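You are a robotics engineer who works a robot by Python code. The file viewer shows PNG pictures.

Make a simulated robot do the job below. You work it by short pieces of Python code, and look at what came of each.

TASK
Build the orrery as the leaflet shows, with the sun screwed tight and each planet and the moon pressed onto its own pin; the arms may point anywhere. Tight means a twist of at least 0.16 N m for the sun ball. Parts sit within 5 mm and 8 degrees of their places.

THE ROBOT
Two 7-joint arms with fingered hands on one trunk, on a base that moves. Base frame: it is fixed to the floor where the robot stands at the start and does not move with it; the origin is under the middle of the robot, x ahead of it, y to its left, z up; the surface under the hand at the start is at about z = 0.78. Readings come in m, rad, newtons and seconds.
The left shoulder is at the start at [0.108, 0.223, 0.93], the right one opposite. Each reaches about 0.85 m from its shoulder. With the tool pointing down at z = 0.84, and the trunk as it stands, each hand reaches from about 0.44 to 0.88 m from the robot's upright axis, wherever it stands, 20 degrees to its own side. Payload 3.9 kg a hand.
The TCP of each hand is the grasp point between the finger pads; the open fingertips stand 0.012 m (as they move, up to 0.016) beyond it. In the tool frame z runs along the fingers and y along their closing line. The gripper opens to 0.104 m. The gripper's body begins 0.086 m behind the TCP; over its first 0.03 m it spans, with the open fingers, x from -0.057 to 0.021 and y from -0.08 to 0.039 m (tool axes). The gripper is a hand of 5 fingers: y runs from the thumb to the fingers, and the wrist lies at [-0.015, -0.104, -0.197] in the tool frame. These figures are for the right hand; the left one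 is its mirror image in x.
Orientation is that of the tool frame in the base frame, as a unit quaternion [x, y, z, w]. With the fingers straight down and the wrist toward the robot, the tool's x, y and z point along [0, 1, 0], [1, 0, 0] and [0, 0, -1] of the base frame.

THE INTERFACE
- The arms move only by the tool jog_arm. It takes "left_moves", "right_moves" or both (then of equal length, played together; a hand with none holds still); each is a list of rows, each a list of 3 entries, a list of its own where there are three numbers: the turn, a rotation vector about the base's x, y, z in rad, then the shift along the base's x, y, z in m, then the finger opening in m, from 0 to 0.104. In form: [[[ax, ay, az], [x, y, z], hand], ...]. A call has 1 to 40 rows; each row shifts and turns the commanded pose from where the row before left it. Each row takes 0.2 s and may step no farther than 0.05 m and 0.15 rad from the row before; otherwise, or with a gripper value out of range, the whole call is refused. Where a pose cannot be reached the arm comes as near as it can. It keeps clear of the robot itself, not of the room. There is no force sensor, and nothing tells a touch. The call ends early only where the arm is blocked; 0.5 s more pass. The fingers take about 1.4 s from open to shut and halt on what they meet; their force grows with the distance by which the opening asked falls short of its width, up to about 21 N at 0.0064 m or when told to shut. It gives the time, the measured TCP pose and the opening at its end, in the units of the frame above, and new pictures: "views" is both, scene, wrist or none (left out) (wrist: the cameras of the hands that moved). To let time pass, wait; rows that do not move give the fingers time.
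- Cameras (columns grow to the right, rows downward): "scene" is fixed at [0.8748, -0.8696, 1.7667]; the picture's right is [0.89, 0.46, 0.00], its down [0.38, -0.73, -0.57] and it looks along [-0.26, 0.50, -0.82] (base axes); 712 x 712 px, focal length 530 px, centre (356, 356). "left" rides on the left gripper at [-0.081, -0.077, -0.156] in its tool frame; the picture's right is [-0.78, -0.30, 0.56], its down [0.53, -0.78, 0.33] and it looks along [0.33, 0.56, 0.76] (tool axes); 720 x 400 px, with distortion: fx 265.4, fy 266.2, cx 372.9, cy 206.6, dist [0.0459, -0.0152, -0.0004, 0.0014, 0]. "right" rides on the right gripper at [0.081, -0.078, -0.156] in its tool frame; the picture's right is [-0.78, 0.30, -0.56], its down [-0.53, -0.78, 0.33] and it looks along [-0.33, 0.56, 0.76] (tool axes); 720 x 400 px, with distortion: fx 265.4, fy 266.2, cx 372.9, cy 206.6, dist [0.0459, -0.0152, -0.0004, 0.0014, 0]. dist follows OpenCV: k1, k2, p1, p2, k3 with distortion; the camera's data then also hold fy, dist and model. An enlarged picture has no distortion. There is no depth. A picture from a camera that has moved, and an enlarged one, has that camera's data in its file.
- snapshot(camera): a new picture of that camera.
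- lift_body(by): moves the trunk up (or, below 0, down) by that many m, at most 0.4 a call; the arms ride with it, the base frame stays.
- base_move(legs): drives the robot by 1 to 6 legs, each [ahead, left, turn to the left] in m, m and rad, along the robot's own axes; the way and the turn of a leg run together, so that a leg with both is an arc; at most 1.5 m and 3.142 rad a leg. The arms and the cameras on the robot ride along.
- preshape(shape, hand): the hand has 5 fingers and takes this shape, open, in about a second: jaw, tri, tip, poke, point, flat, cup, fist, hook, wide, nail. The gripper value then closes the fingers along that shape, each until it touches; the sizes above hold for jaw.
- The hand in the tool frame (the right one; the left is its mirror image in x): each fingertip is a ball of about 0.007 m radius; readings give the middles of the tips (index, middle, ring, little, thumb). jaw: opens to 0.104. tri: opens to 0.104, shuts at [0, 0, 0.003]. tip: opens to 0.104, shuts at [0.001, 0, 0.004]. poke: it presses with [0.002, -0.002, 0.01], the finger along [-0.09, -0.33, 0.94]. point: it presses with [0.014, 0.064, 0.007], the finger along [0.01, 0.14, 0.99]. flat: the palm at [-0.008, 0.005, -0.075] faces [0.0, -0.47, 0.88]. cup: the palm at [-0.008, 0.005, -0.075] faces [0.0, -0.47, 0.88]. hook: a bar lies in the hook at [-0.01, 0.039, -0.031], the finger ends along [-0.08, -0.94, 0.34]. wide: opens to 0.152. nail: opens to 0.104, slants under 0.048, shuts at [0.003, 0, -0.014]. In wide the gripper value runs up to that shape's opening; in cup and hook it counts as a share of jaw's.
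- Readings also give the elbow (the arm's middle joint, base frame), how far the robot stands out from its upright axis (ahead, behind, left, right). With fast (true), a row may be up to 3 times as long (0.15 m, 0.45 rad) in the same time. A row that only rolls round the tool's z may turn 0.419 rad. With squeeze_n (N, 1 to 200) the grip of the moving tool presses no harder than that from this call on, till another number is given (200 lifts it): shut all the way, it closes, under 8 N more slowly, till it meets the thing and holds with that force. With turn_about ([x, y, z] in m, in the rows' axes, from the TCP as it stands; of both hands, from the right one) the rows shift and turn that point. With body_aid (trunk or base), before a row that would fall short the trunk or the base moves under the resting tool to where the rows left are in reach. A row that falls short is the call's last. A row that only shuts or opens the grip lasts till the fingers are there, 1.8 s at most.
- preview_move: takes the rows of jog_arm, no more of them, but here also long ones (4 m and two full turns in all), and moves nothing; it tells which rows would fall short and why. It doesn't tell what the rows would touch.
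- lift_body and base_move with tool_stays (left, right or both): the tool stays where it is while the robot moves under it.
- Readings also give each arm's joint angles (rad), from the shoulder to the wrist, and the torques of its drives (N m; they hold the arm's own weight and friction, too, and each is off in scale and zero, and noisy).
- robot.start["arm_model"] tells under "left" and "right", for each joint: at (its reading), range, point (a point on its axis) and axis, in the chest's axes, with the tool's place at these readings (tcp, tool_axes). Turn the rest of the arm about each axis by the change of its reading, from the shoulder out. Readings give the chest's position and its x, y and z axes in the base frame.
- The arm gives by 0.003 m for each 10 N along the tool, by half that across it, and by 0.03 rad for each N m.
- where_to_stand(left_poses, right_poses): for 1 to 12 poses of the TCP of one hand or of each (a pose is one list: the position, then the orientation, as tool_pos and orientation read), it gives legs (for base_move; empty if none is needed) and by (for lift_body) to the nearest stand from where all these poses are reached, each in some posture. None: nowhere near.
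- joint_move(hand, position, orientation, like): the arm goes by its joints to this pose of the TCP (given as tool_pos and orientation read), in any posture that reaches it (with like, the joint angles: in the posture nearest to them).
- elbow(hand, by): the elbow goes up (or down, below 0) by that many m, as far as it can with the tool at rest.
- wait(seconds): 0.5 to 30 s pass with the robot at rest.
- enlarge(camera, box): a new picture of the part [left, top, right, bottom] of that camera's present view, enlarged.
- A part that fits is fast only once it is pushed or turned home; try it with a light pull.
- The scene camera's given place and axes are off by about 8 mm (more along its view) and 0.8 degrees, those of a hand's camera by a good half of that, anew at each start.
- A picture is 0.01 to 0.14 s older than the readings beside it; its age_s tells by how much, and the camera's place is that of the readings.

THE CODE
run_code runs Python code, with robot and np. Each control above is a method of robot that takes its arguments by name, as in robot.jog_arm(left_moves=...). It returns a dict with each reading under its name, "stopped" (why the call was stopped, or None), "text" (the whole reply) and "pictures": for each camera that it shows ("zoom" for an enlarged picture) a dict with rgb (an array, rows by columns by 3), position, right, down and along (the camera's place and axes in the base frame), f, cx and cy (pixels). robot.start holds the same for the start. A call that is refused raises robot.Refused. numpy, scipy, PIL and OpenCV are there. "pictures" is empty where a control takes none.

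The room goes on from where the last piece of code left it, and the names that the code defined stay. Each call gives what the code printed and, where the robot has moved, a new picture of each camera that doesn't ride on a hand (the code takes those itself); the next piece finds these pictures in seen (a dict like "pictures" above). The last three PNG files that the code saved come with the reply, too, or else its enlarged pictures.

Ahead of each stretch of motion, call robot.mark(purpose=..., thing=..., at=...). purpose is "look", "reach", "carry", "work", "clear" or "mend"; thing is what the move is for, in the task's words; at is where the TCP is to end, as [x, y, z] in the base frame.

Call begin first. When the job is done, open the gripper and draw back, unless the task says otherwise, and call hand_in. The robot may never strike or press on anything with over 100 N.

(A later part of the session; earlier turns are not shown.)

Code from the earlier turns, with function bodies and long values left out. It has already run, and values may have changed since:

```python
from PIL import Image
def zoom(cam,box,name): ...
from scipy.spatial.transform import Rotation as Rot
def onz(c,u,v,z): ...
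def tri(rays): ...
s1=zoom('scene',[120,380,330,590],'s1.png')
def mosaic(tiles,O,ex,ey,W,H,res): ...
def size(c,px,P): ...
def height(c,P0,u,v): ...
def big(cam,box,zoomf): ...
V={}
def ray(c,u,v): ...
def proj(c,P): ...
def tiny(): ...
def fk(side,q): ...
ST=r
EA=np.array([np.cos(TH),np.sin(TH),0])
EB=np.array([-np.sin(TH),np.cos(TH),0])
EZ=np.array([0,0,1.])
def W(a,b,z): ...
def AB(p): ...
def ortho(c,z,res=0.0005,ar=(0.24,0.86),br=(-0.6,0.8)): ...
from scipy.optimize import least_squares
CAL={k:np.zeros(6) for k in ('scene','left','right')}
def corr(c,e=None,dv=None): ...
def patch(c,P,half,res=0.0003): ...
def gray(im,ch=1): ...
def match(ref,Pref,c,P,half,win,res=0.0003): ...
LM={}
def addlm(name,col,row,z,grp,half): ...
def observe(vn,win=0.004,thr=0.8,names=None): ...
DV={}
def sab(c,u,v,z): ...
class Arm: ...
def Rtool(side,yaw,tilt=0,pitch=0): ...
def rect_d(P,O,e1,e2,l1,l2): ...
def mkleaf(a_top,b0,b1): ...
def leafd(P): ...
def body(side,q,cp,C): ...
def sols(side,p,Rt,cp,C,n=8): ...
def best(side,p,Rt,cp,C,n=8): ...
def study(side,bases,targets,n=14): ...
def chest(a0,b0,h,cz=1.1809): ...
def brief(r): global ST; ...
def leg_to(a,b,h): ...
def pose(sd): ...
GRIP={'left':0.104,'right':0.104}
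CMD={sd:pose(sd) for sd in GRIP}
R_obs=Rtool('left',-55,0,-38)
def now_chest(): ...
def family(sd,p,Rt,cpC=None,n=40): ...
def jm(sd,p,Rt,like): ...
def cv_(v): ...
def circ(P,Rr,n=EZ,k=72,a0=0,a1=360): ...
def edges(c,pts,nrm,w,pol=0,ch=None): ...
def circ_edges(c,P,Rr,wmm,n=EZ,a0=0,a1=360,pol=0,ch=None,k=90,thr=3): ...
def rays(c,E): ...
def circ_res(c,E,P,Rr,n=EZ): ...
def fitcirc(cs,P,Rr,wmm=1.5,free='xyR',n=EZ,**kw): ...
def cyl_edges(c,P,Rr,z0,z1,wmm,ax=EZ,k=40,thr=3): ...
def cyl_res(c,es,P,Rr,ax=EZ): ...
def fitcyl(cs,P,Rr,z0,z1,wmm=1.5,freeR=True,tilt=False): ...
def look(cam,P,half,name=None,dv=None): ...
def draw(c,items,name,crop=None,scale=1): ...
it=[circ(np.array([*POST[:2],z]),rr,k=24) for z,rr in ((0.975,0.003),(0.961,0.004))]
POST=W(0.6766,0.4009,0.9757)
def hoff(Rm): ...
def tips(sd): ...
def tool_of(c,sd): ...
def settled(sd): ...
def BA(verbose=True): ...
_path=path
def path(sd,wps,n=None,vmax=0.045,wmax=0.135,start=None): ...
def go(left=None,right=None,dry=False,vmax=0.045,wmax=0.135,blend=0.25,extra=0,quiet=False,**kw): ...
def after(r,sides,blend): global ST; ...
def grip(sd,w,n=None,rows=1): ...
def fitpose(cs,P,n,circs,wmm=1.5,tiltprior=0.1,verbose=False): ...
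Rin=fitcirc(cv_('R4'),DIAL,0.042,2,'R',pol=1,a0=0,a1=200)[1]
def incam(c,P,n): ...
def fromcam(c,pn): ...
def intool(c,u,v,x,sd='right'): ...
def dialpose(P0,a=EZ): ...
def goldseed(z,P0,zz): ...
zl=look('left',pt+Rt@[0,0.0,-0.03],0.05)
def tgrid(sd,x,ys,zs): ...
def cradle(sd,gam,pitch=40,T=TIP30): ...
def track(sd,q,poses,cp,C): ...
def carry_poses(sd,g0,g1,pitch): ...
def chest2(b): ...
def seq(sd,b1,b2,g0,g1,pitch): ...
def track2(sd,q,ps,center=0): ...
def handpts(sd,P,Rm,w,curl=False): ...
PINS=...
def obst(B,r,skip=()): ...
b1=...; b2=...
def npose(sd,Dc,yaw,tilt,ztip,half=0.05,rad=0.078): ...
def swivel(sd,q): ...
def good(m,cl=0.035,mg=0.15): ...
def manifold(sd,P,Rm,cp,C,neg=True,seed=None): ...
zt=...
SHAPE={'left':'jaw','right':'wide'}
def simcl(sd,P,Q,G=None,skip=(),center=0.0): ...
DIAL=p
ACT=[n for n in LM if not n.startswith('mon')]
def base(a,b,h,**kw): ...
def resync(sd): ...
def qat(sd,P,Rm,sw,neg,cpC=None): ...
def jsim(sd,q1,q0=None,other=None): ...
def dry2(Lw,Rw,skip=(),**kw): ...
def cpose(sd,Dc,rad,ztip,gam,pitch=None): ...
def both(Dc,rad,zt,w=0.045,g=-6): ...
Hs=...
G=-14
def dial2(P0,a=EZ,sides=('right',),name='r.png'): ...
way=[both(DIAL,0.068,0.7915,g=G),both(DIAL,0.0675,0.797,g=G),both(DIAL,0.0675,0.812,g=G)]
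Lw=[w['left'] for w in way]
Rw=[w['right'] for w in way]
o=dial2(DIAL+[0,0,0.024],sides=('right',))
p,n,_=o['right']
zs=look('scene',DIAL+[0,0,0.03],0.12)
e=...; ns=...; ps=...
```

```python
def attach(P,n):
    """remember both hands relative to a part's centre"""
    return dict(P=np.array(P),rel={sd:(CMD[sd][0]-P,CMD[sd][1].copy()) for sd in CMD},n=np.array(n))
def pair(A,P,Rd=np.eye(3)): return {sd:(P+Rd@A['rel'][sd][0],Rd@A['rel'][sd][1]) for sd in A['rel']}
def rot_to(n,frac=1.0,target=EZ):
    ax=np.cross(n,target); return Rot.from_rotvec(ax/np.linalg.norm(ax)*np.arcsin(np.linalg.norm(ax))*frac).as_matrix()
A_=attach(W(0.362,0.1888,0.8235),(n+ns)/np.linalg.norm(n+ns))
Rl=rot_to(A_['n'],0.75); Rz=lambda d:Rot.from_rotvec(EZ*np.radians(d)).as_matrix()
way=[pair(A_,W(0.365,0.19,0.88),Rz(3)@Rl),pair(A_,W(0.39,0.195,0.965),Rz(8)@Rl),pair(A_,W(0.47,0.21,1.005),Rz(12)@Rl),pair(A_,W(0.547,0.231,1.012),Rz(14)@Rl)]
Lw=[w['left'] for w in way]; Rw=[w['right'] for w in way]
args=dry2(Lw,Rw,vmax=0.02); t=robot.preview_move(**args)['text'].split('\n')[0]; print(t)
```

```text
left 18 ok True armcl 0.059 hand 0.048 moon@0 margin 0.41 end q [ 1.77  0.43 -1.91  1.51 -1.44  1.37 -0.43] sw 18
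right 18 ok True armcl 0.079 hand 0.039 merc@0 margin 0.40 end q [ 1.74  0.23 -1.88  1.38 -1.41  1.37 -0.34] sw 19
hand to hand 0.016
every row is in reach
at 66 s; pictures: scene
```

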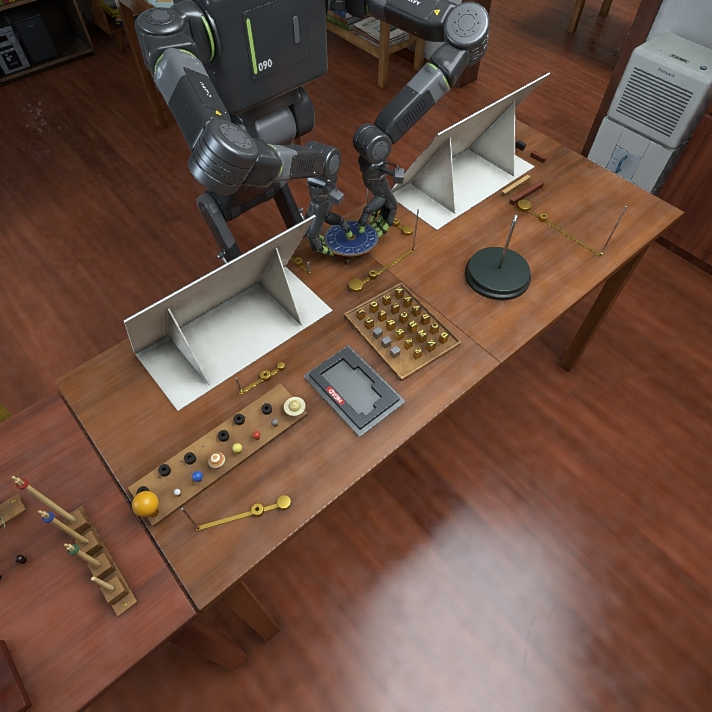

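```python
def gopair(A,wps,vmax=0.02,wmax=0.04,dry=False,spread=None):
    start=(A['P'],A.get('Rd',np.eye(3)))
    rows,P,Q=_path('right',wps,None,vmax,wmax,start); args={}; end={}
    for sd in ('left','right'):
        off,Rh=A['rel'][sd]; Ph=P+Q.apply(off); dp=np.diff(Ph,axis=0); dr=(Q[1:]*Q[:-1].inv()).as_rotvec()
        args[sd+'_moves']=[[dr[i].tolist(),dp[i].tolist(),GRIP[sd]] for i in range(len(dp))]
        end[sd]=(CMD[sd][0]+Ph[-1]-Ph[0],(Q[-1]*Q[0].inv()).as_matrix()@CMD[sd][1])
        if dry: print(sd,len(dp),simcl(sd,Ph,Q*Rot.from_matrix(Rh),skip=('post',)))
    if dry: return args
    r=robot.jog_arm(**args,views='wrist'); CMD.update(end); A['P']=P[-1]; A['Rd']=Q[-1].as_matrix(); after(r,['left','right'],0)
gopair(A_,[(W(0.365,0.19,0.88),Rz(3)@Rl),(W(0.39,0.195,0.965),Rz(8)@Rl),(W(0.47,0.21,1.005),Rz(12)@Rl),(W(0.547,0.231,1.012),Rz(14)@Rl)])
o=dial2(A_['P'],sides=('right',)); p,n,_=o['right']
for sd in CMD: print(sd,swivel(sd,ST[sd+'_joint angles']),[(float(np.linalg.norm((t-p)[:2]).round(4)),float(((t-p)@n).round(4))) for t in tips(sd)[[0,1,2,4]]])
```

```text
t 70.4
 left [0.561  0.2786 1.0207] w 0.0454 err mm [0.6 0.8 0.8] deg [ 0.1  0.4 -0.1] el [0.36 0.54 1.31] cl 0.114 q [ 1.76  0.44 -1.89  1.52 -1.45  1.38 -0.42]
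 right [0.5595 0.1916 1.0187] w 0.0448 err mm [-0.9 -1.1 -0.7] deg [-0.1  0.3 -0.1] el [ 0.39 -0.09  1.31] cl 0.129 q [ 1.74  0.23 -1.87  1.4  -1.42  1.38 -0.33]
   res [(0.01205, 70, 0.09), (np.float64(0.041211831672926955), 71, 0.01), (0.07005, 72, -0.01)]
right [0.5485 0.2312 1.0108] [-0.0139  0.0089  0.9999] 0.045
left 17.122776676300333 [(0.072, -0.0091), (0.0684, -0.0095), (0.0713, -0.0067), (0.0256, 0.024)]
right 18.40045819870306 [(0.0642, -0.0129), (0.061, -0.0128), (0.0649, -0.0109), (0.019, 0.0224)]
at 70 s; pictures: scene, r.png
```

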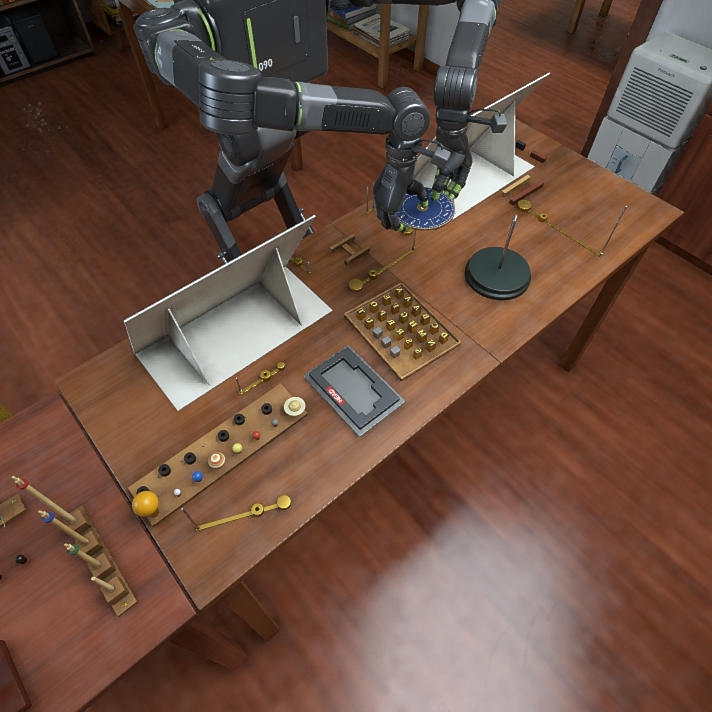

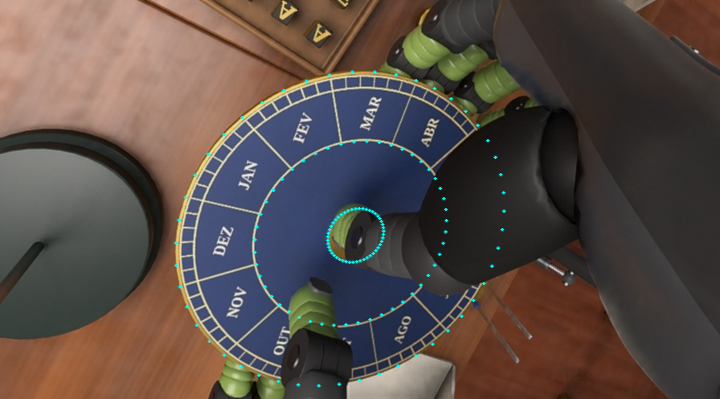

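```python
base(0.179,0.361,0.3)
Pd=(CMD['left'][0]+CMD['right'][0])/2-A_['Rd']@(A_['rel']['left'][0]+A_['rel']['right'][0])/2; print(AB(Pd))
o=dial2(Pd,sides=('right','left')); p,n,_=o['right']
zs=look('scene',Pd-[0,0,0.03],0.11); draw(zs,[circ(p,0.07,n,48),circ(POST,0.003,k=12)],'s.png')
```

```text
t 78.9 stopped None base [0.181 0.358] h 0.5 chest [0.155 0.36  1.259]
 left tcp [0.6902 0.4479 1.0209] w 0.0454 elbow [0.49 0.71 1.31] cl 0.191 q [ 1.76  0.44 -1.89  1.52 -1.45  1.38 -0.42]
 right tcp [0.6868 0.3614 1.0187] w 0.0457 elbow [0.51 0.08 1.31] cl 0.204 q [ 1.74  0.23 -1.87  1.4  -1.42  1.38 -0.33]
[0.674  0.4008 1.0116]
   res [(0.01205, 70, 0.07), (np.float64(0.041211831672926955), 72, -0.0), (0.07005, 72, -0.0)]
right [0.6752 0.4012 1.0122] [-0.0142  0.0085  0.9999] 0.039
   res [(0.01205, 55, -0.02), (np.float64(0.041211831672926955), 63, 0.01), (0.07005, 72, -0.0)]
left [0.6752 0.4013 1.0119] [-0.0064  0.0118  0.9999] 0.043
at 79 s; pictures: scene, r.png, l.png, s.png
```

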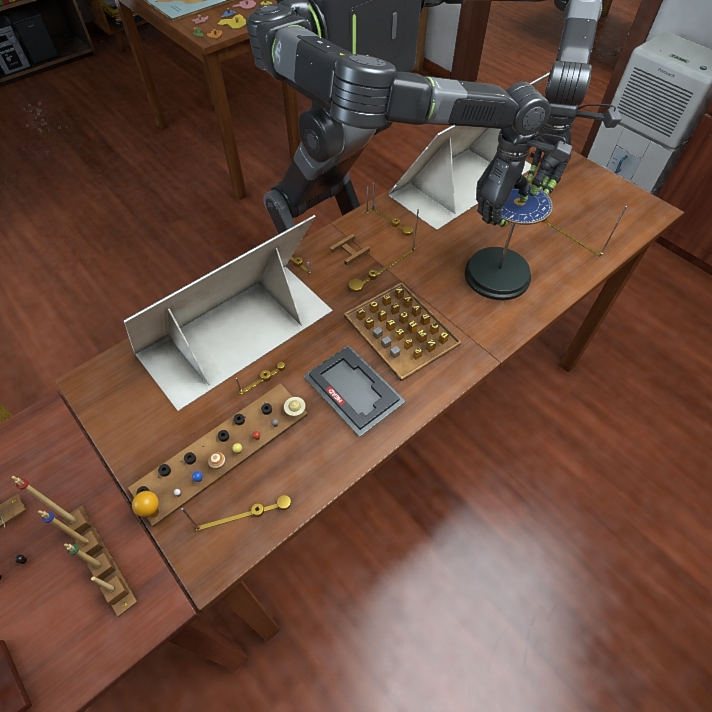

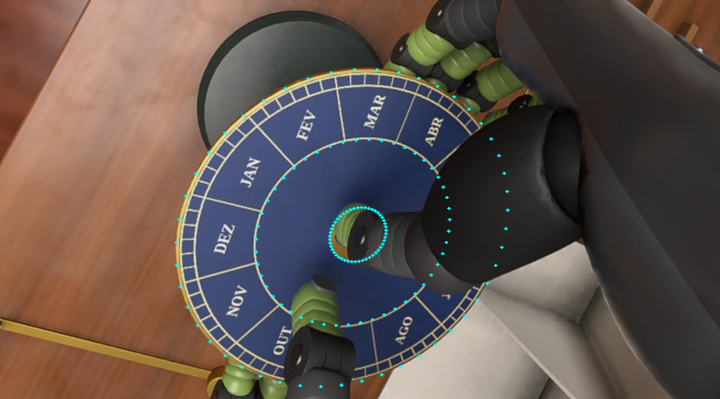

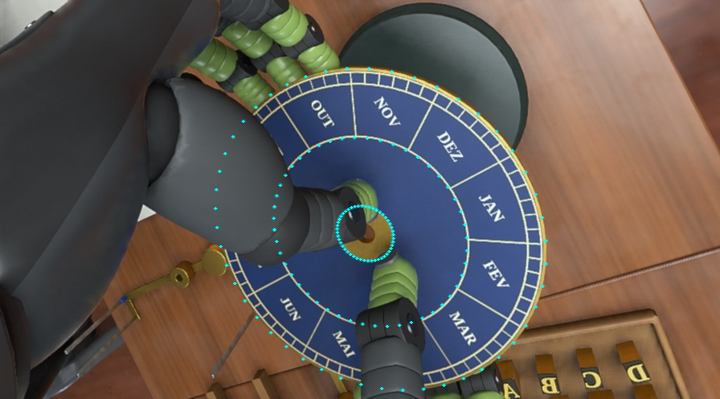

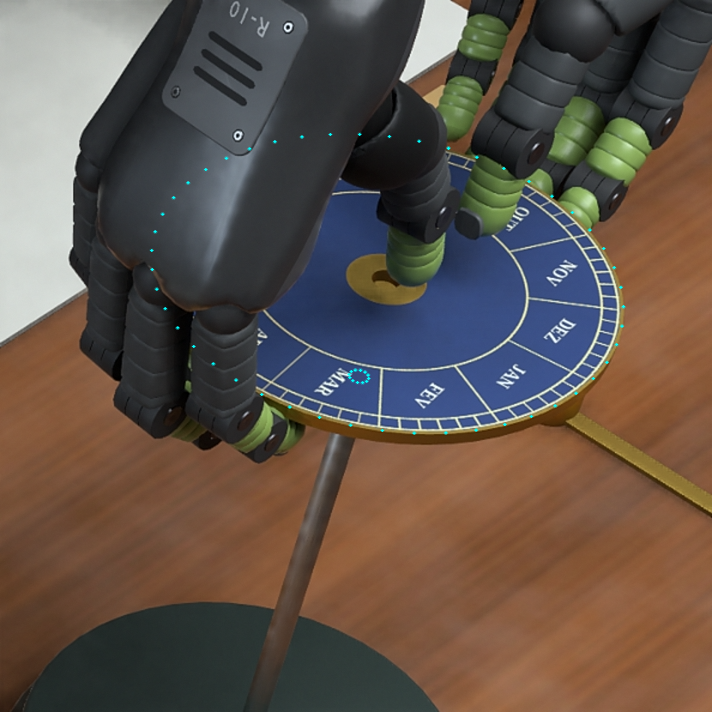

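```python
cs=[cv_(v) for v in ('L2','L1','R2','R3','S0')]
pp,r_,a,e=fitcyl(cs,W(0.677,0.401,0.9),0.004,0.83,0.95,3,tilt=False); print('post',AB(pp),r_,e)
zs1=look('scene',np.array([*pp[:2],0.88]),0.06); p2,r2,_,e=fitcyl(zs1,pp,r_,0.83,0.92,1.5); print('scene now',AB(p2),r2,e)
ztop=fitcirc([zl if False else cv_('L2'),cv_('L1')],np.array([*pp[:2],0.9767]),0.0022,0.8,'z')[0]; print('tip z',ztop[2])
POST=np.array([*pp[:2],0.9767])
SC=[dict(R=0.01205,pol=-1,ch=[1,1,-1],a0=-170,a1=0),dict(R=Rin,pol=1,a0=-60,a1=70),dict(R=0.07005,pol=-1,a0=20,a1=80)]
def dial_scene(p,n):
    zs=look('scene',p,0.08); ps,ns,e=fitpose(zs,p,n,SC[:2],2,verbose=False)
    o_,d_=corr_o=zs['position'],(ps-zs['position']); q=o_+d_*(p[2]-o_[2])/d_[2]; return q,ns,zs
q,ns,zs=dial_scene((o['right'][0]+o['left'][0])/2,n); print('scene at hand z',AB(q),AB(ns))
for v in ('L1','R2','L2'): print(v,fitcirc(cv_(v),np.array([*pp[:2],0.810]),0.0745,2,'R',pol=0)[1:3])
print('offset mm',AB(q-POST)*1000,AB(o['right'][0]-POST)*1000,AB(o['left'][0]-POST)*1000)
tiny()
```

```text
post [0.6773 0.4012 0.9   ] 0.0038938469729261865 0.05016080985491234
scene now [0.678  0.3998 0.9   ] 0.0039641213718825475 0.028985737580249082
tip z 0.9764163645227886
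scene at hand z [0.6754 0.4013 1.012 ] [-0.0117  0.0124  0.9999]
L1 (np.float64(0.07433042398257715), 0.1876892840486019)
R2 (np.float64(0.07498736052155981), 0.26509488718771956)
L2 (np.float64(0.07485052597530421), 0.1500626961576934)
offset mm [-1.9316  0.0783 35.3259] [-2.1402 -0.0094 35.4929] [-2.1775  0.1047 35.159 ]
at 79 s; pictures: t.png
```

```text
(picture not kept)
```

```python
A_['P']=W(0.6752,0.4012,1.012)
Rd=A_['Rd']
robot.mark(purpose='carry',thing='dial',at=list(CMD['right'][0]+[0,0,-0.19]))
gopair(A_,[(np.array([*POST[:2],0.995]),Rd),(np.array([*POST[:2],0.983]),Rd),(np.array([*POST[:2],0.970]),Rd)],vmax=0.006)
o=dial2(A_['P'],sides=('right','left')); p,n,_=o['right']
q,ns,zs=dial_scene((o['right'][0]+o['left'][0])/2,n); print('offset mm',AB(q-POST)*1000,AB(ns))
zs=look('scene',POST,0.02,'s.png'); zl=look('left',POST,0.02,'l.png')
```

```text
t 81.0
 left [0.6904 0.4472 0.9766] w 0.0453 err mm [-0.  -0.7 -1.3] deg [ 0.1 -0.   0. ] el [0.5  0.7  1.29] cl 0.176 q [ 1.68  0.43 -1.92  1.49 -1.5   1.32 -0.42]
 right [0.6905 0.3609 0.9773] w 0.0450 err mm [ 2.  -1.2  0.8] deg [-0.1  0.1  0. ] el [0.51 0.09 1.28] cl 0.189 q [ 1.66  0.22 -1.9   1.37 -1.46  1.32 -0.33]
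   res [(0.01205, 71, 0.1), (np.float64(0.041211831672926955), 72, -0.0), (0.07005, 72, -0.0)]
right [0.6779 0.4014 0.9697] [-0.014   0.0164  0.9998] 0.038
   res [(0.01205, 61, -0.01), (np.float64(0.041211831672926955), 63, -0.0), (0.07005, 72, 0.0)]
left [0.6787 0.4005 0.9708] [-0.0077  0.0177  0.9998] 0.048
offset mm [ 0.6617  0.0932 -6.4772] [-0.0117  0.0183  0.9998]
at 81 s; pictures: scene, r.png, s.png, l.png
```

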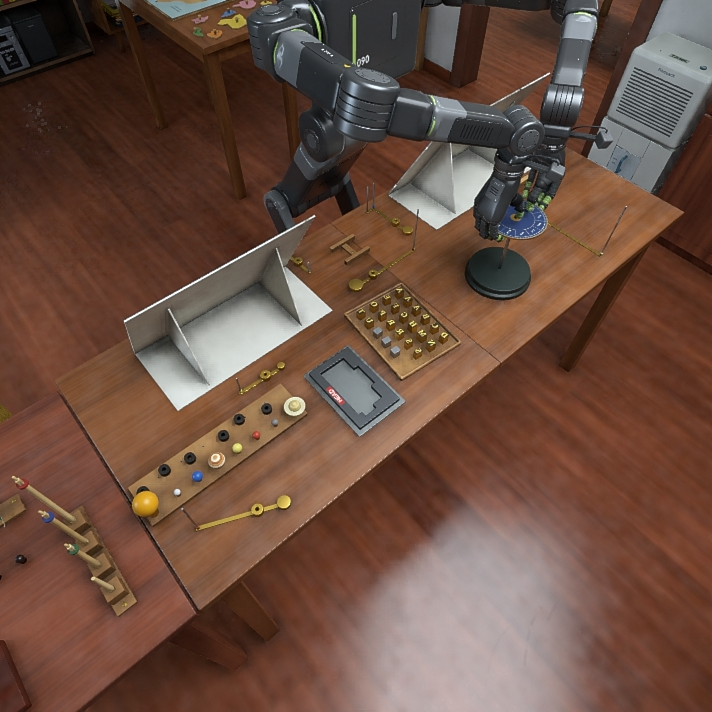

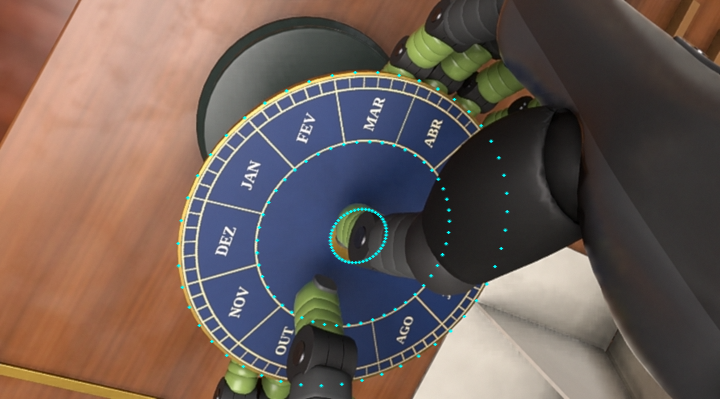

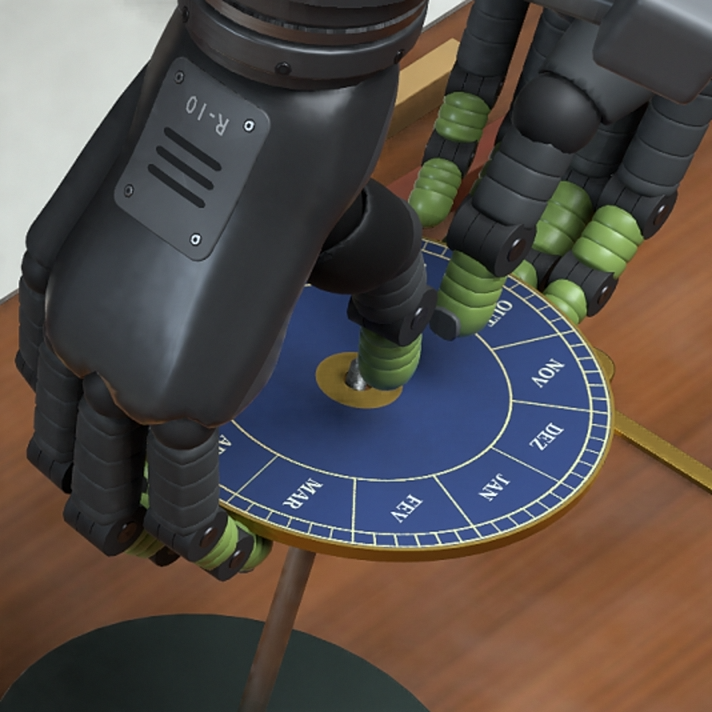

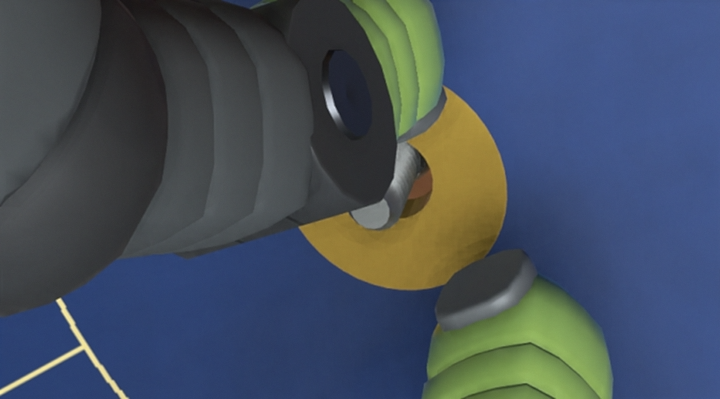

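```python
P1=A_['P']+W(-0.0007,0.0001,0)
gopair(A_,[(P1-[0,0,0.001],Rd),(P1-[0,0,0.018],Rd)],vmax=0.004)
o=dial2(A_['P'],sides=('right',)); p,n,_=o['right']
q,ns,zs=dial_scene(p,n); print('offset mm',AB(q-POST)*1000,AB(ns), 'expected z',A_['P'][2])
gopair(A_,[(np.array([*A_['P'][:2],0.83]),Rd)],vmax=0.02,dry=True); tiny()
```

```text
t 82.7
 left [0.6896 0.4479 0.9607] w 0.0456 err mm [-0.  -0.1  0.8] deg [ 0.1 -0.   0. ] el [0.5  0.7  1.28] cl 0.169 q [ 1.65  0.42 -1.93  1.48 -1.53  1.29 -0.42]
 right [0.6878 0.3616 0.9595] w 0.0447 err mm [ 0.  -0.7  1. ] deg [-0.1  0.1  0. ] el [0.52 0.09 1.27] cl 0.182 q [ 1.63  0.21 -1.92  1.35 -1.49  1.29 -0.32]
   res [(0.01205, 65, 0.06), (np.float64(0.041211831672926955), 72, -0.0), (0.07005, 72, -0.01)]
right [0.6776 0.402  0.9517] [0.0123 0.0087 0.9999] 0.04
offset mm [ -0.0876   0.9589 -25.0332] [0.0146 0.0129 0.9998] expected z 0.952
left 7 ok True armcl 0.115 hand 0.196 leaf@6 margin 0.55 end q [ 1.43  0.34 -2.01  1.3  -1.65  1.11 -0.44] sw 24
right 7 ok True armcl 0.134 hand 0.145 jup@4 margin 0.53 end q [ 1.41  0.13 -2.01  1.15 -1.6   1.12 -0.37] sw 27
at 83 s; pictures: scene, r.png, t.png
```

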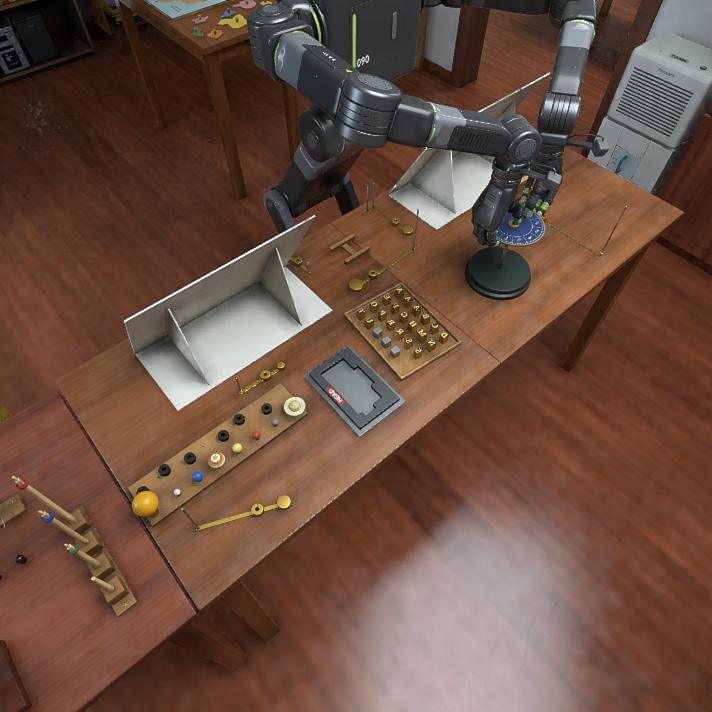

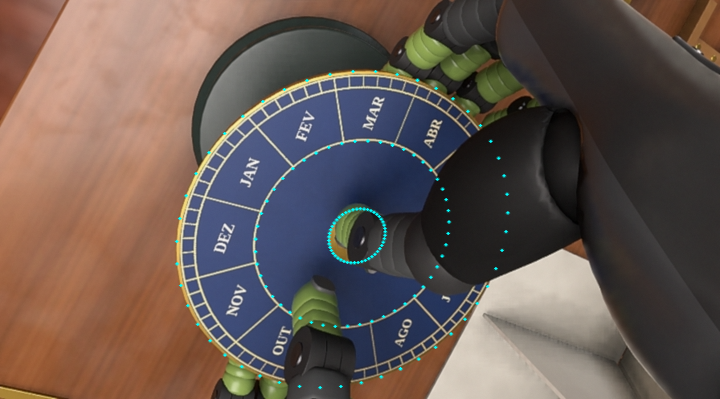

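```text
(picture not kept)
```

```python
gopair(A_,[(np.array([*A_['P'][:2],0.86])+W(0,-0.0003,0),Rd),(np.array([*A_['P'][:2],0.8325])+W(0,-0.0003,0),Rd)],vmax=0.016)
o=dial2(A_['P'],sides=('right',)); p,n,_=o['right']
for sd in CMD: print(sd,[AB(t).round(4) for t in tips(sd)[:3]])
if abs(p[2]-0.8325)<0.004:
    robot.mark(purpose='clear',thing='dial',at=list(CMD['right'][0]-0.03*EB))
    pl,Rl_=CMD['left']; pr,Rr_=CMD['right']
    Lm=[[[0,0,0],(d*EB+dz*EZ).tolist(),0.045] for d,dz in [(0.001,0),(0.001,0),(0.003,0),(0.003,-0.0005),(0.003,-0.001),(0.004,-0.001),(0.006,0)]]
    Rm=[[[0,0,0],(-d*EB+dz*EZ).tolist(),0.045] for d,dz in [(0.004,0),(0.004,0),(0.003,0),(0.003,-0.0005),(0.003,-0.001),(0.004,-0.001),(0.006,0)]]
    r=robot.jog_arm(left_moves=Lm,right_moves=Rm); CMD['left']=(pl+np.sum([m[1] for m in Lm],0),Rl_); CMD['right']=(pr+np.sum([m[1] for m in Rm],0),Rr_); after(r,['left','right'],0.2)
    o=dial2(np.array([*POST[:2],0.814]),sides=('right','left'))
zs=look('scene',np.array([*POST[:2],0.86]),0.12,'s.png')
```

```text
t 85.6
 left [0.6899 0.4472 0.8404] w 0.0451 err mm [ 0.2 -0.5 -0. ] deg [ 0.1 -0.   0. ] el [0.5  0.68 1.21] cl 0.115 q [ 1.43  0.34 -2.    1.31 -1.66  1.12 -0.44]
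 right [0.6896 0.3608 0.8399] w 0.0455 err mm [ 1.8 -1.2  0.9] deg [-0.1  0.1  0. ] el [0.52 0.11 1.2 ] cl 0.134 q [ 1.41  0.14 -2.    1.17 -1.6   1.13 -0.37]
   res [(0.01205, 55, 0.05), (np.float64(0.041211831672926955), 72, -0.0), (0.07005, 72, 0.0)]
right [0.6776 0.4008 0.8317] [-0.0335  0.0178  0.9993] 0.034
left [array([0.694 , 0.4699, 0.8211]), array([0.6768, 0.4683, 0.8205]), array([0.6597, 0.4692, 0.8221])]
right [array([0.6939, 0.337 , 0.8192]), array([0.6767, 0.3394, 0.8197]), array([0.661 , 0.338 , 0.8214])]
t 87.6
 left [0.6909 0.4672 0.8382] w 0.0450 err mm [ 1.2 -1.5  0.3] deg [ 0.1 -0.1  0.2] el [0.5  0.69 1.21] cl 0.119 q [ 1.44  0.38 -2.02  1.32 -1.64  1.09 -0.46]
 right [0.6887 0.3332 0.8368] w 0.0444 err mm [ 0.9 -1.8  0.3] deg [-0.   0.  -0.1] el [0.51 0.09 1.2 ] cl 0.127 q [ 1.42  0.21 -2.    1.22 -1.62  1.11 -0.38]
   res [(0.01205, 72, 0.01), (np.float64(0.041211831672926955), 72, -0.0), (0.07005, 72, 0.0)]
right [0.6772 0.4013 0.8133] [ 0.0021 -0.0032  1.    ] 0.03
   res [(0.01205, 72, -0.01), (np.float64(0.041211831672926955), 72, 0.03), (0.07005, 72, -0.0)]
left [0.6781 0.4005 0.8149] [0.005  0.0006 1.    ] 0.039
at 88 s; pictures: scene, r.png, l.png, s.png
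```

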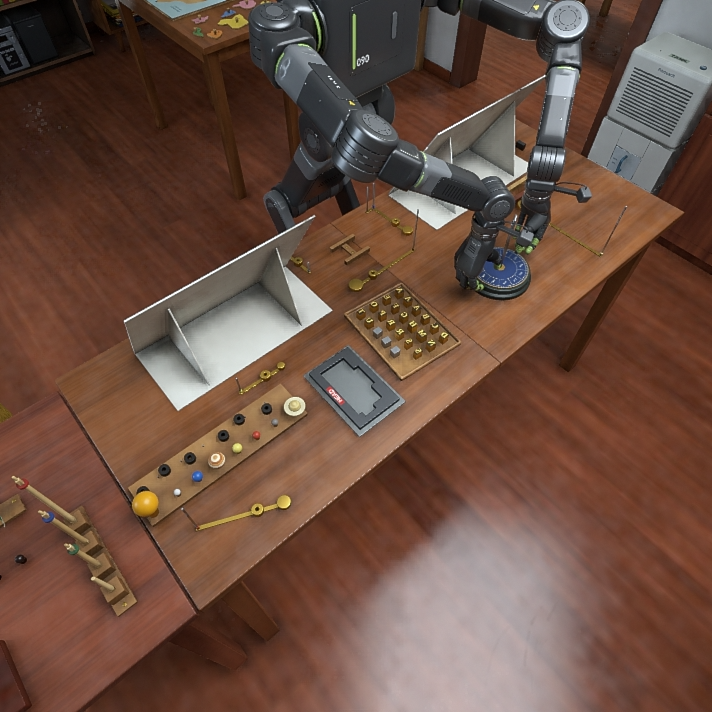

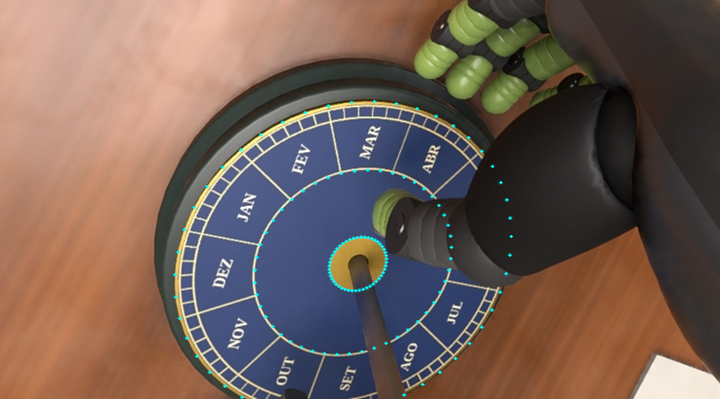

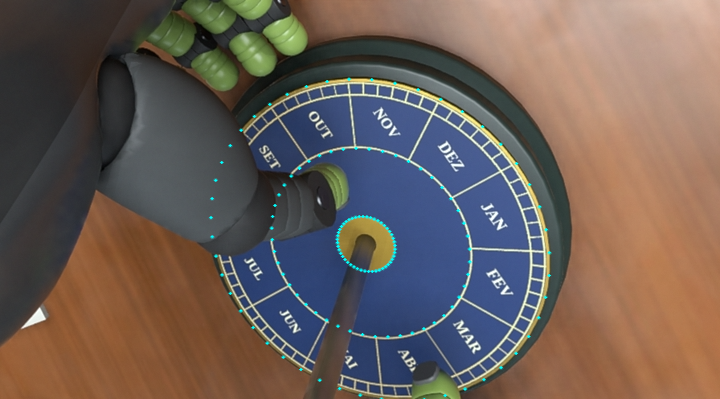

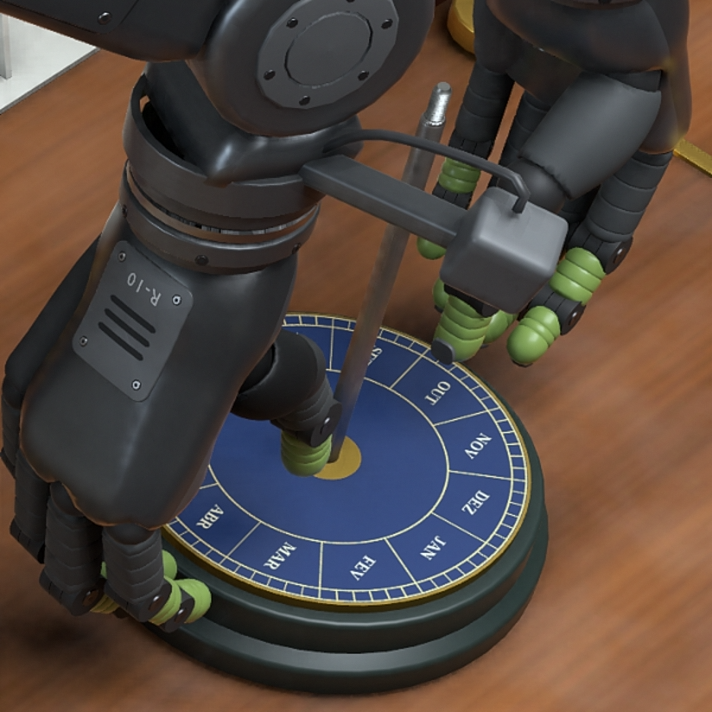

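```python
PINS['stand']=(np.array([*POST[:2],0.78]),0.814,0.082); PINS['post']=(np.array([*POST[:2],0.78]),0.977,0.004)
pl,Rl_=CMD['left']; pr,Rr_=CMD['right']
Lw=[(pl+W(0,0.02,0.04),Rl_),(pl+W(-0.01,0.06,0.17),Rl_),(W(0.66,0.62,1.14),Rl_)]; Rw=[(pr+W(0,-0.02,0.04),Rr_),(pr+W(-0.01,-0.06,0.17),Rr_),(W(0.66,0.15,1.12),Rr_,0.045)]
dry2(Lw,Rw,skip=('stand',))
robot.mark(purpose='clear',thing='dial',at=list(Rw[-1][0]))
go(left=Lw,right=Rw)
P_obs=W(0.675,0.56,1.145)
sL=qat('left',P_obs,R_obs,-15,True); print(np.round(sL[:3],3),sL[3].round(2)); jsim('left',sL[3])
R_c=Rtool('right',15,25); P_c=W(0.67,0.20,1.06)
sR=qat('right',P_c,R_c,-5,True); print(np.round(sR[:3],3),sR[3].round(2)); jsim('right',sR[3],other=sL[3])
```

```text
left 9 ok True armcl 0.130 hand 0.044 post@0 margin 0.40 end q [ 2.02  0.87 -1.89  1.64 -1.36  1.61 -0.74] sw 12
right 9 ok True armcl 0.133 hand 0.043 post@0 margin 0.46 end q [ 1.96  0.81 -1.87  1.68 -1.36  1.55 -0.62] sw 12
hand to hand 0.091
t 90.4
 left [0.6593 0.6198 1.1408] w 0.0450 err mm [-0.7 -0.2  0.8] deg [ 0. -0.  0.] el [0.39 0.82 1.35] cl 0.233 q [ 2.    0.88 -1.87  1.65 -1.37  1.62 -0.73]
 right [0.6602 0.1496 1.1192] w 0.0444 err mm [ 0.2 -0.4 -0.8] deg [-0.1  0.1  0. ] el [ 0.42 -0.09  1.35] cl 0.220 q [ 1.96  0.81 -1.87  1.69 -1.36  1.55 -0.61]
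[-15.286   0.114   0.656] [ 0.95  1.18 -0.88  1.86  2.11 -0.57 -0.75]
   [0.66 0.62 1.14] 0.203 leaf other 0.326
   [0.63 0.51 1.16] 0.179 leaf other 0.306
   [0.63 0.44 1.24] 0.194 leaf other 0.258
   [0.67 0.44 1.32] 0.171 leaf other 0.237
   [0.72 0.49 1.35] 0.152 leaf other 0.281
   [0.77 0.55 1.32] 0.138 leaf other 0.326
   [0.78 0.59 1.25] 0.129 leaf other 0.326
   [0.75 0.59 1.18] 0.119 leaf other 0.326
   [0.68 0.56 1.15] 0.114 leaf other 0.326
[-5.12   0.135  0.648] [ 1.36  1.03 -1.4   1.87  1.41 -0.84  0.74]
   [0.66 0.15 1.12] 0.186 leaf other 0.326
   [0.65 0.24 1.14] 0.207 post other 0.262
   [0.65 0.3  1.19] 0.198 post other 0.212
   [0.68 0.32 1.24] 0.197 leaf other 0.186
   [0.73 0.3  1.26] 0.182 leaf other 0.205
   [0.77 0.26 1.24] 0.168 leaf other 0.244
   [0.77 0.23 1.19] 0.157 leaf other 0.281
   [0.74 0.2  1.11] 0.146 leaf other 0.306
   [0.67 0.2  1.06] 0.135 leaf other 0.320
at 90 s; pictures: scene
```

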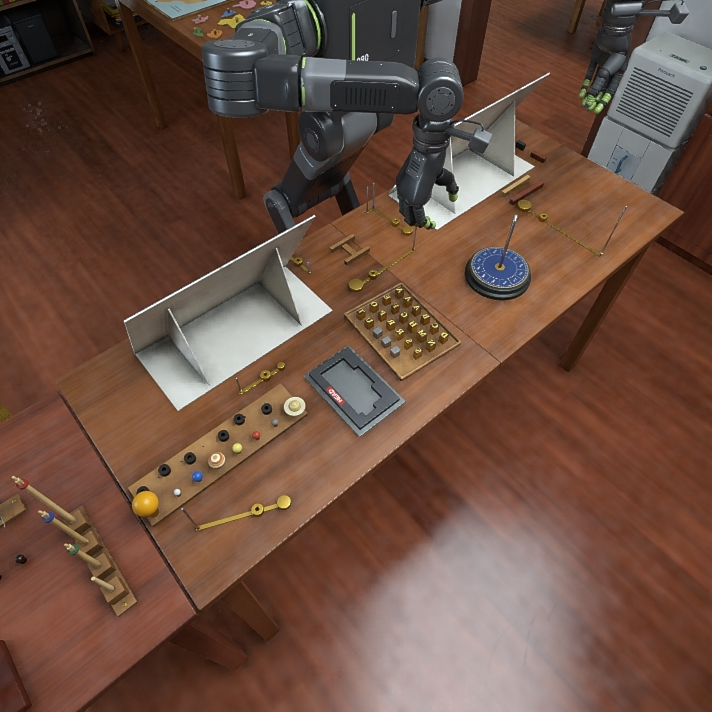

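```python
P_c=W(0.66,0.08,1.04); sR=qat('right',P_c,R_c,0,True); print(np.round(sR[:3],3),sR[3].round(2))
import io,contextlib
with contextlib.redirect_stdout(io.StringIO()): w=jsim('right',sR[3],other=sL[3])
print(w); assert w>0.06
robot.mark(purpose='clear',thing='dial',at=list(P_obs))
with contextlib.redirect_stdout(io.StringIO()): jm('left',P_obs,R_obs,sL[3])
robot.mark(purpose='reach',thing='spacer',at=list(W(0.602,-0.44,0.80)))
with contextlib.redirect_stdout(io.StringIO()): jm('right',P_c,R_c,sR[3])
brief(robot.preshape(shape='tip',hand='right')); SHAPE['right']='tip'; GRIP['right']=ST['right_width']; print(ST['right_fingertips'])
base(0.17,-0.11,0)
```

```text
[0.505 0.135 0.761] [ 1.46  1.26 -1.59  1.75  1.8  -0.73  0.24]
0.13527500448029514
t 101.0 stopped None base [0.181 0.358] h 0.5 chest [0.153 0.359 1.256]
 left tcp [0.6728 0.56   1.1453] w 0.0453 elbow [0.31 0.88 1.18] cl 0.108 q [ 0.91  1.17 -0.8   1.86  2.06 -0.6  -0.7 ]
 right tcp [0.6602 0.0796 1.0417] w 0.0929 elbow [ 0.31 -0.17  1.25] cl 0.138 q [ 1.54  1.27 -1.66  1.77  1.8  -0.72  0.26]
[[-0.0005, 0.0577, 0.0019], [-0.0092, -0.0038, -0.0437], [-0.0261, -0.0072, -0.0529], [-0.0363, -0.0084, -0.0582], [0.0008, -0.0581, 0.0017]]
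t 104.6 stopped None base [ 0.168 -0.113] h 0.1 chest [ 0.141 -0.114  1.256]
 left tcp [0.6636 0.0852 1.1458] w 0.0453 elbow [0.3  0.41 1.18] cl 0.114 q [ 0.91  1.17 -0.8   1.86  2.06 -0.6  -0.7 ]
 right tcp [ 0.6483 -0.3952  1.0409] w 0.0924 elbow [ 0.3  -0.64  1.25] cl 0.166 q [ 1.54  1.27 -1.66  1.76  1.81 -0.73  0.26]
at 105 s; pictures: scene
```

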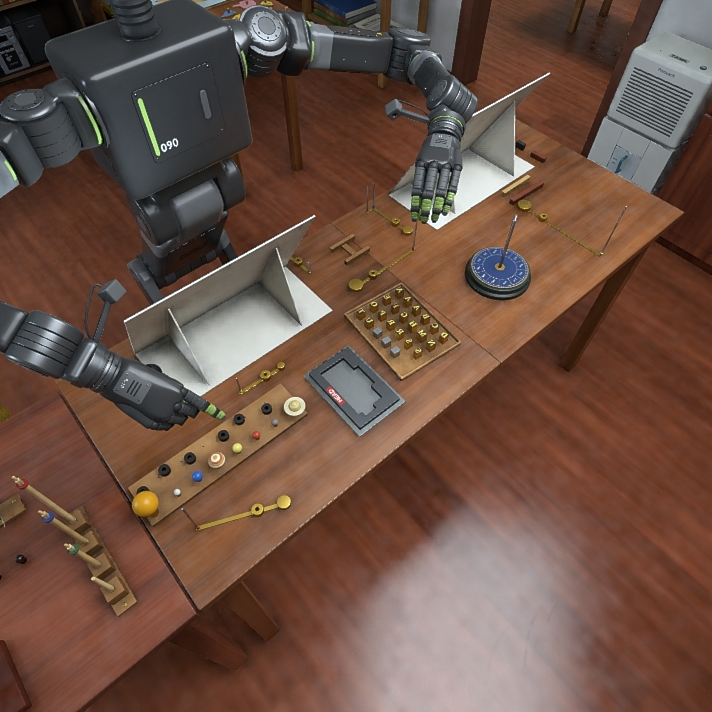

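```python
V['R6']=big('right',[120,100,400,380],4); V['L3']=big('left',[480,170,720,400],4)
for vn in ('R6','L3'): print(vn,observe(vn,0.006,0.75,ACT))
BA(False); print({k:(v*1000).round(1) for k,v in CAL.items()},[(v,(DV[v]*1000).round(1)) for v in ('R6','L3') if v in DV], LM['sh1']['P'])
Image.fromarray(V['R6']['rgb']).save('r.png'); Image.fromarray(V['L3']['rgb']).save('l.png')
```

```text
R6 6
L3 1
{'scene': array([ 3.8,  6.8,  7.7, -2.8, -0.1, -1.2]), 'left': array([  1.6,  -3.7,   2.9,   2.7,   0.6, -11.2]), 'right': array([-5.5,  7.7, -1.7, -2.7, -1. ,  1.4])} [('R6', array([ 0.5,  0. , -0. ,  0.1, -0.5,  0. ])), ('L3', array([ 0., -0.,  0., -0., -0.,  0.]))] [ 0.4592 -0.1684  0.783 ]
at 108 s; pictures: r.png, l.png
```

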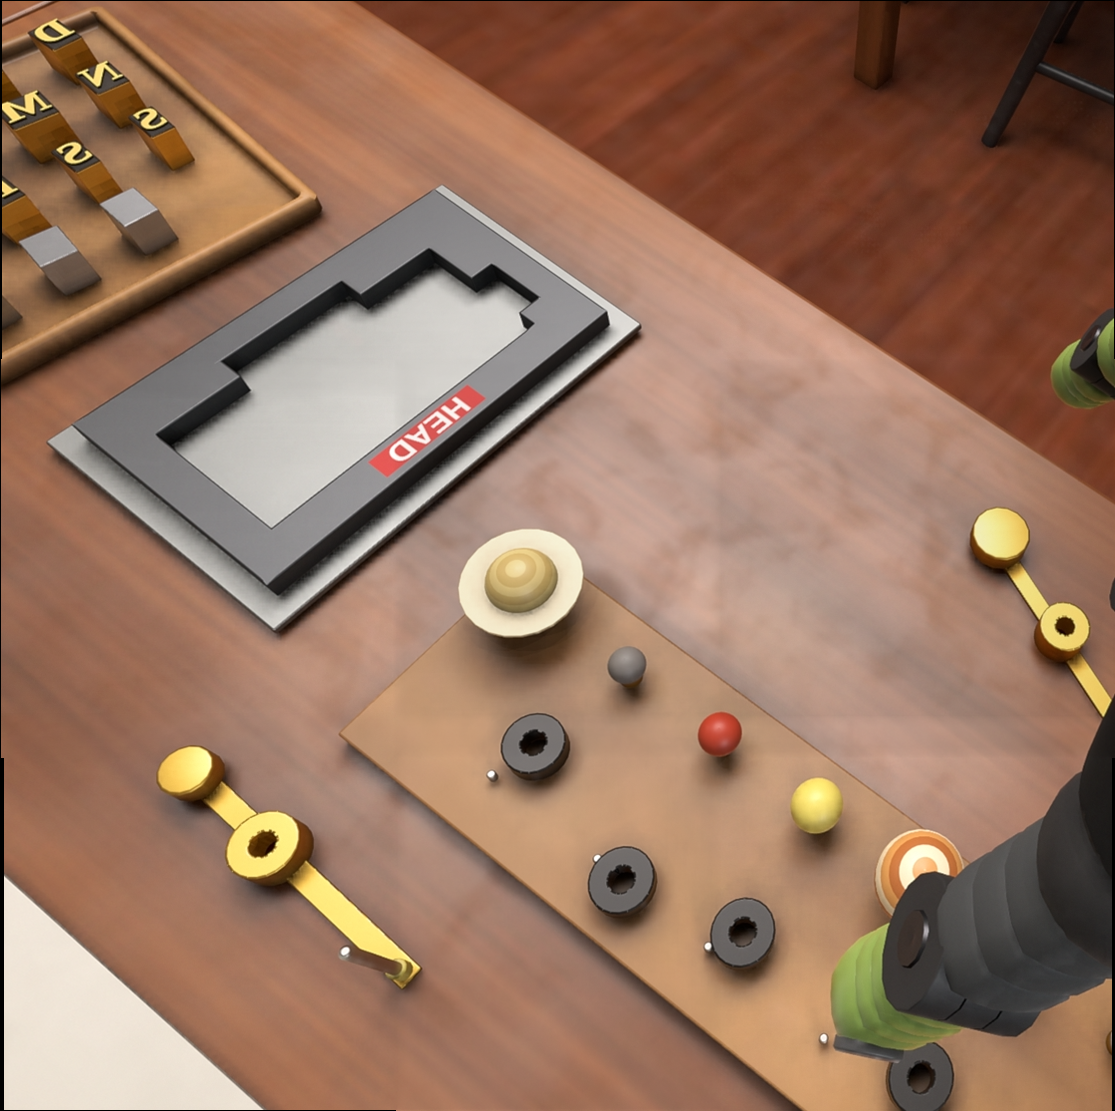

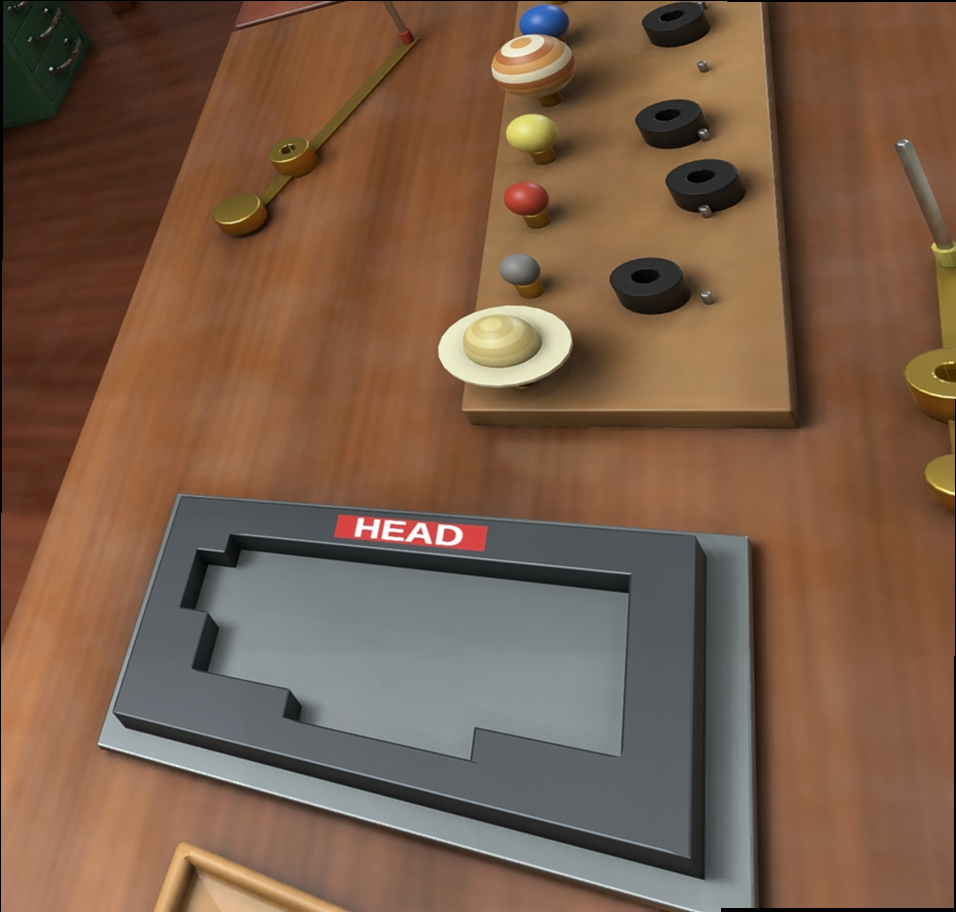

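```python
def azim(c,P,n=EZ):
    n=n/np.linalg.norm(n); e1=EA-n*(EA@n); e1/=np.linalg.norm(e1); e2=np.cross(n,e1); v=c['position']-P; return np.degrees(np.arctan2(v@e2,v@e1))
def fitdisc(cs,P,Rr,H,n=EZ,free='xyz',wmm=2,pol=0,ch=None,hole=None,mask=None,ret=False):
    """short cylinder: P centre of top face. far half of top rim and near half of bottom rim (+ hole rim)"""
    cs=cs if isinstance(cs,list) else [cs]; x=np.array([*P,Rr,H,n[0]/n[2],n[1]/n[2]],float); idx=['xyzRHuv'.index(k) for k in free]; x0=x.copy()
    def un(y): a=np.array([y[5],y[6],1]); return y[:3],y[3],y[4],a/np.linalg.norm(a)
    for w in (wmm,wmm*0.7,wmm*0.5,min(wmm*0.4,0.6),min(wmm*0.3,0.45)):
        p,r_,h,a=un(x); Es=[]
        for c in cs:
            az=azim(c,p,a)
            Es.append((c,0,1,circ_edges(c,p,r_,w,a,az+95,az+265,pol,ch,50)))
            Es.append((c,1,1,circ_edges(c,p-h*a,r_,w,a,az-80,az+80,pol,ch,50)))
            if hole: Es.append((c,0,0,circ_edges(c,p,hole,min(w,1),a,0,360,1,None,40,2)))
        def f(v):
            y=x.copy(); y[idx]=v; p,r_,h,a=un(y)
            return np.concatenate([circ_res(c,E,p-k*h*a,r_ if o else hole,a)*1000*(1 if o else 0.5) for c,k,o,E in Es]+[(y-x0)[:5]*30,(y-x0)[5:]*3])
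        s=least_squares(f,x[idx],loss='cauchy',f_scale=max(0.08,w*0.15),x_scale=[0.001 if i<5 else 0.02 for i in idx]); x[idx]=s.x
    return (*un(x),float(np.median(np.abs(s.fun))))
def ball_edges(c,P,Rr,wmm,k=72,a0=0,a1=360,thr=3):
    v=P-c['position']; D=np.linalg.norm(v); v=v/D; e1=np.cross(v,EZ); e1/=np.linalg.norm(e1); e2=np.cross(e1,v)
    t=np.radians(np.linspace(a0,a1,k,endpoint=False)); dirs=np.cos(t)[:,None]*e1+np.sin(t)[:,None]*e2; Re=Rr*D/np.sqrt(D*D-Rr*Rr)
    p=proj(c,P+Re*dirs); nr=proj(c,P+Re*1.05*dirs)-p; nr/=np.linalg.norm(nr,axis=1)[:,None]
    E,m=edges(c,p,nr,max(2,wmm*0.001*c['f']/((P-c['position'])@c['along']))); h,w=c['rgb'].shape[:2]
    return E[(m>thr)&(E[:,0]>3)&(E[:,0]<w-4)&(E[:,1]>3)&(E[:,1]<h-4)]
def ball_res(c,E,P,Rr): return np.linalg.norm(np.cross(rays(c,E),P-c['position']),axis=1)-Rr
def fitball(cs,P,Rr,wmm=2,free='xyzR',arcs=None):
    cs=cs if isinstance(cs,list) else [cs]; x=np.array([*P,Rr],float); idx=['xyzR'.index(k) for k in free]; x0=x.copy()
    for w in (wmm,wmm*0.7,wmm*0.5,min(wmm*0.4,0.6),min(wmm*0.3,0.4)):
        Es=[ball_edges(c,x[:3],x[3],w,72,*(arcs[i] if arcs else (-50,230))) for i,c in enumerate(cs)]
        def f(v):
            y=x.copy(); y[idx]=v; return np.concatenate([ball_res(c,E,y[:3],y[3])*1000 for c,E in zip(cs,Es)]+[(y-x0)*20])
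        s=least_squares(f,x[idx],loss='cauchy',f_scale=max(0.06,w*0.15),x_scale=0.001); x[idx]=s.x
    return x[:3],x[3],float(np.median(np.abs(s.fun)))
V['S1']=big('scene',[125,350,315,540],6); cS=cv_('S1'); cR=cv_('R6'); cL=cv_('L3')
SP=[]
for i,(c_,u,v) in enumerate([(b2,526,180),(b2,308,262),(b2,182,393),(b1,509,96),(b1,308,190),(b1,137,363)]):
    P=onz(corr(c_),u,v,0.7985)
    if i<3: p,r_,h,a,e=fitdisc([cS,cR],P,0.011,0.009,free='xyzRH',pol=1); zt,Rs,Hs=p[2],r_,h
    else: p,r_,h,a,e=fitdisc([cS],onz(corr(c_),u,v,zt),Rs,Hs,free='xy',pol=1)
    SP.append(p); print('sp',i+1,AB(p),round(r_,4),round(h,4),round(e,3))
BALL={}
for nm,(u,v),rr,zz in [('saturn',(591,87),0.012,0.811),('mercury',(525,143),0.007,0.805),('mars',(462,186),0.0075,0.806),('venus',(397,231),0.009,0.807),('jupiter',(328,273),0.015,0.813),('earth',(262,327),0.0095,0.807),('moon',(194,380),0.006,0.804),('sun',(86,420),0.021,0.835)]:
    P=onz(corr(s1),u,v,zz); cs=[cS]+([cR] if nm in('saturn','mercury','mars','venus') else [])+([cv_('R1')] if nm not in('sun',) else [])
    p,r_,e=fitball(cs,P,rr,2,'xyzR' if len(cs)>1 else 'xyR'); BALL[nm]=(p,r_); print(nm,AB(p),round(r_,4),round(e,3))
it=[circ(p,Rs,k=30) for p in SP]+[circ(p-Hs*EZ,Rs,k=30) for p in SP]+[b[0] for b in BALL.values()]
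draw(cS,it,'s.png')
```

```text
Traceback (most recent call last):
  File "code72", line 38, in <module>
    P=onz(corr(c_),u,v,0.7985)
          ~~~~^^^^
  File "code14", line 5, in corr
    e=CAL[c['cam']] if e is None else e
          ~^^^^^^^
TypeError: tuple indices must be integers or slices, not str
at 110 s; pictures: 363_zoom.png, 364_zoom.png, 365_zoom.png
```

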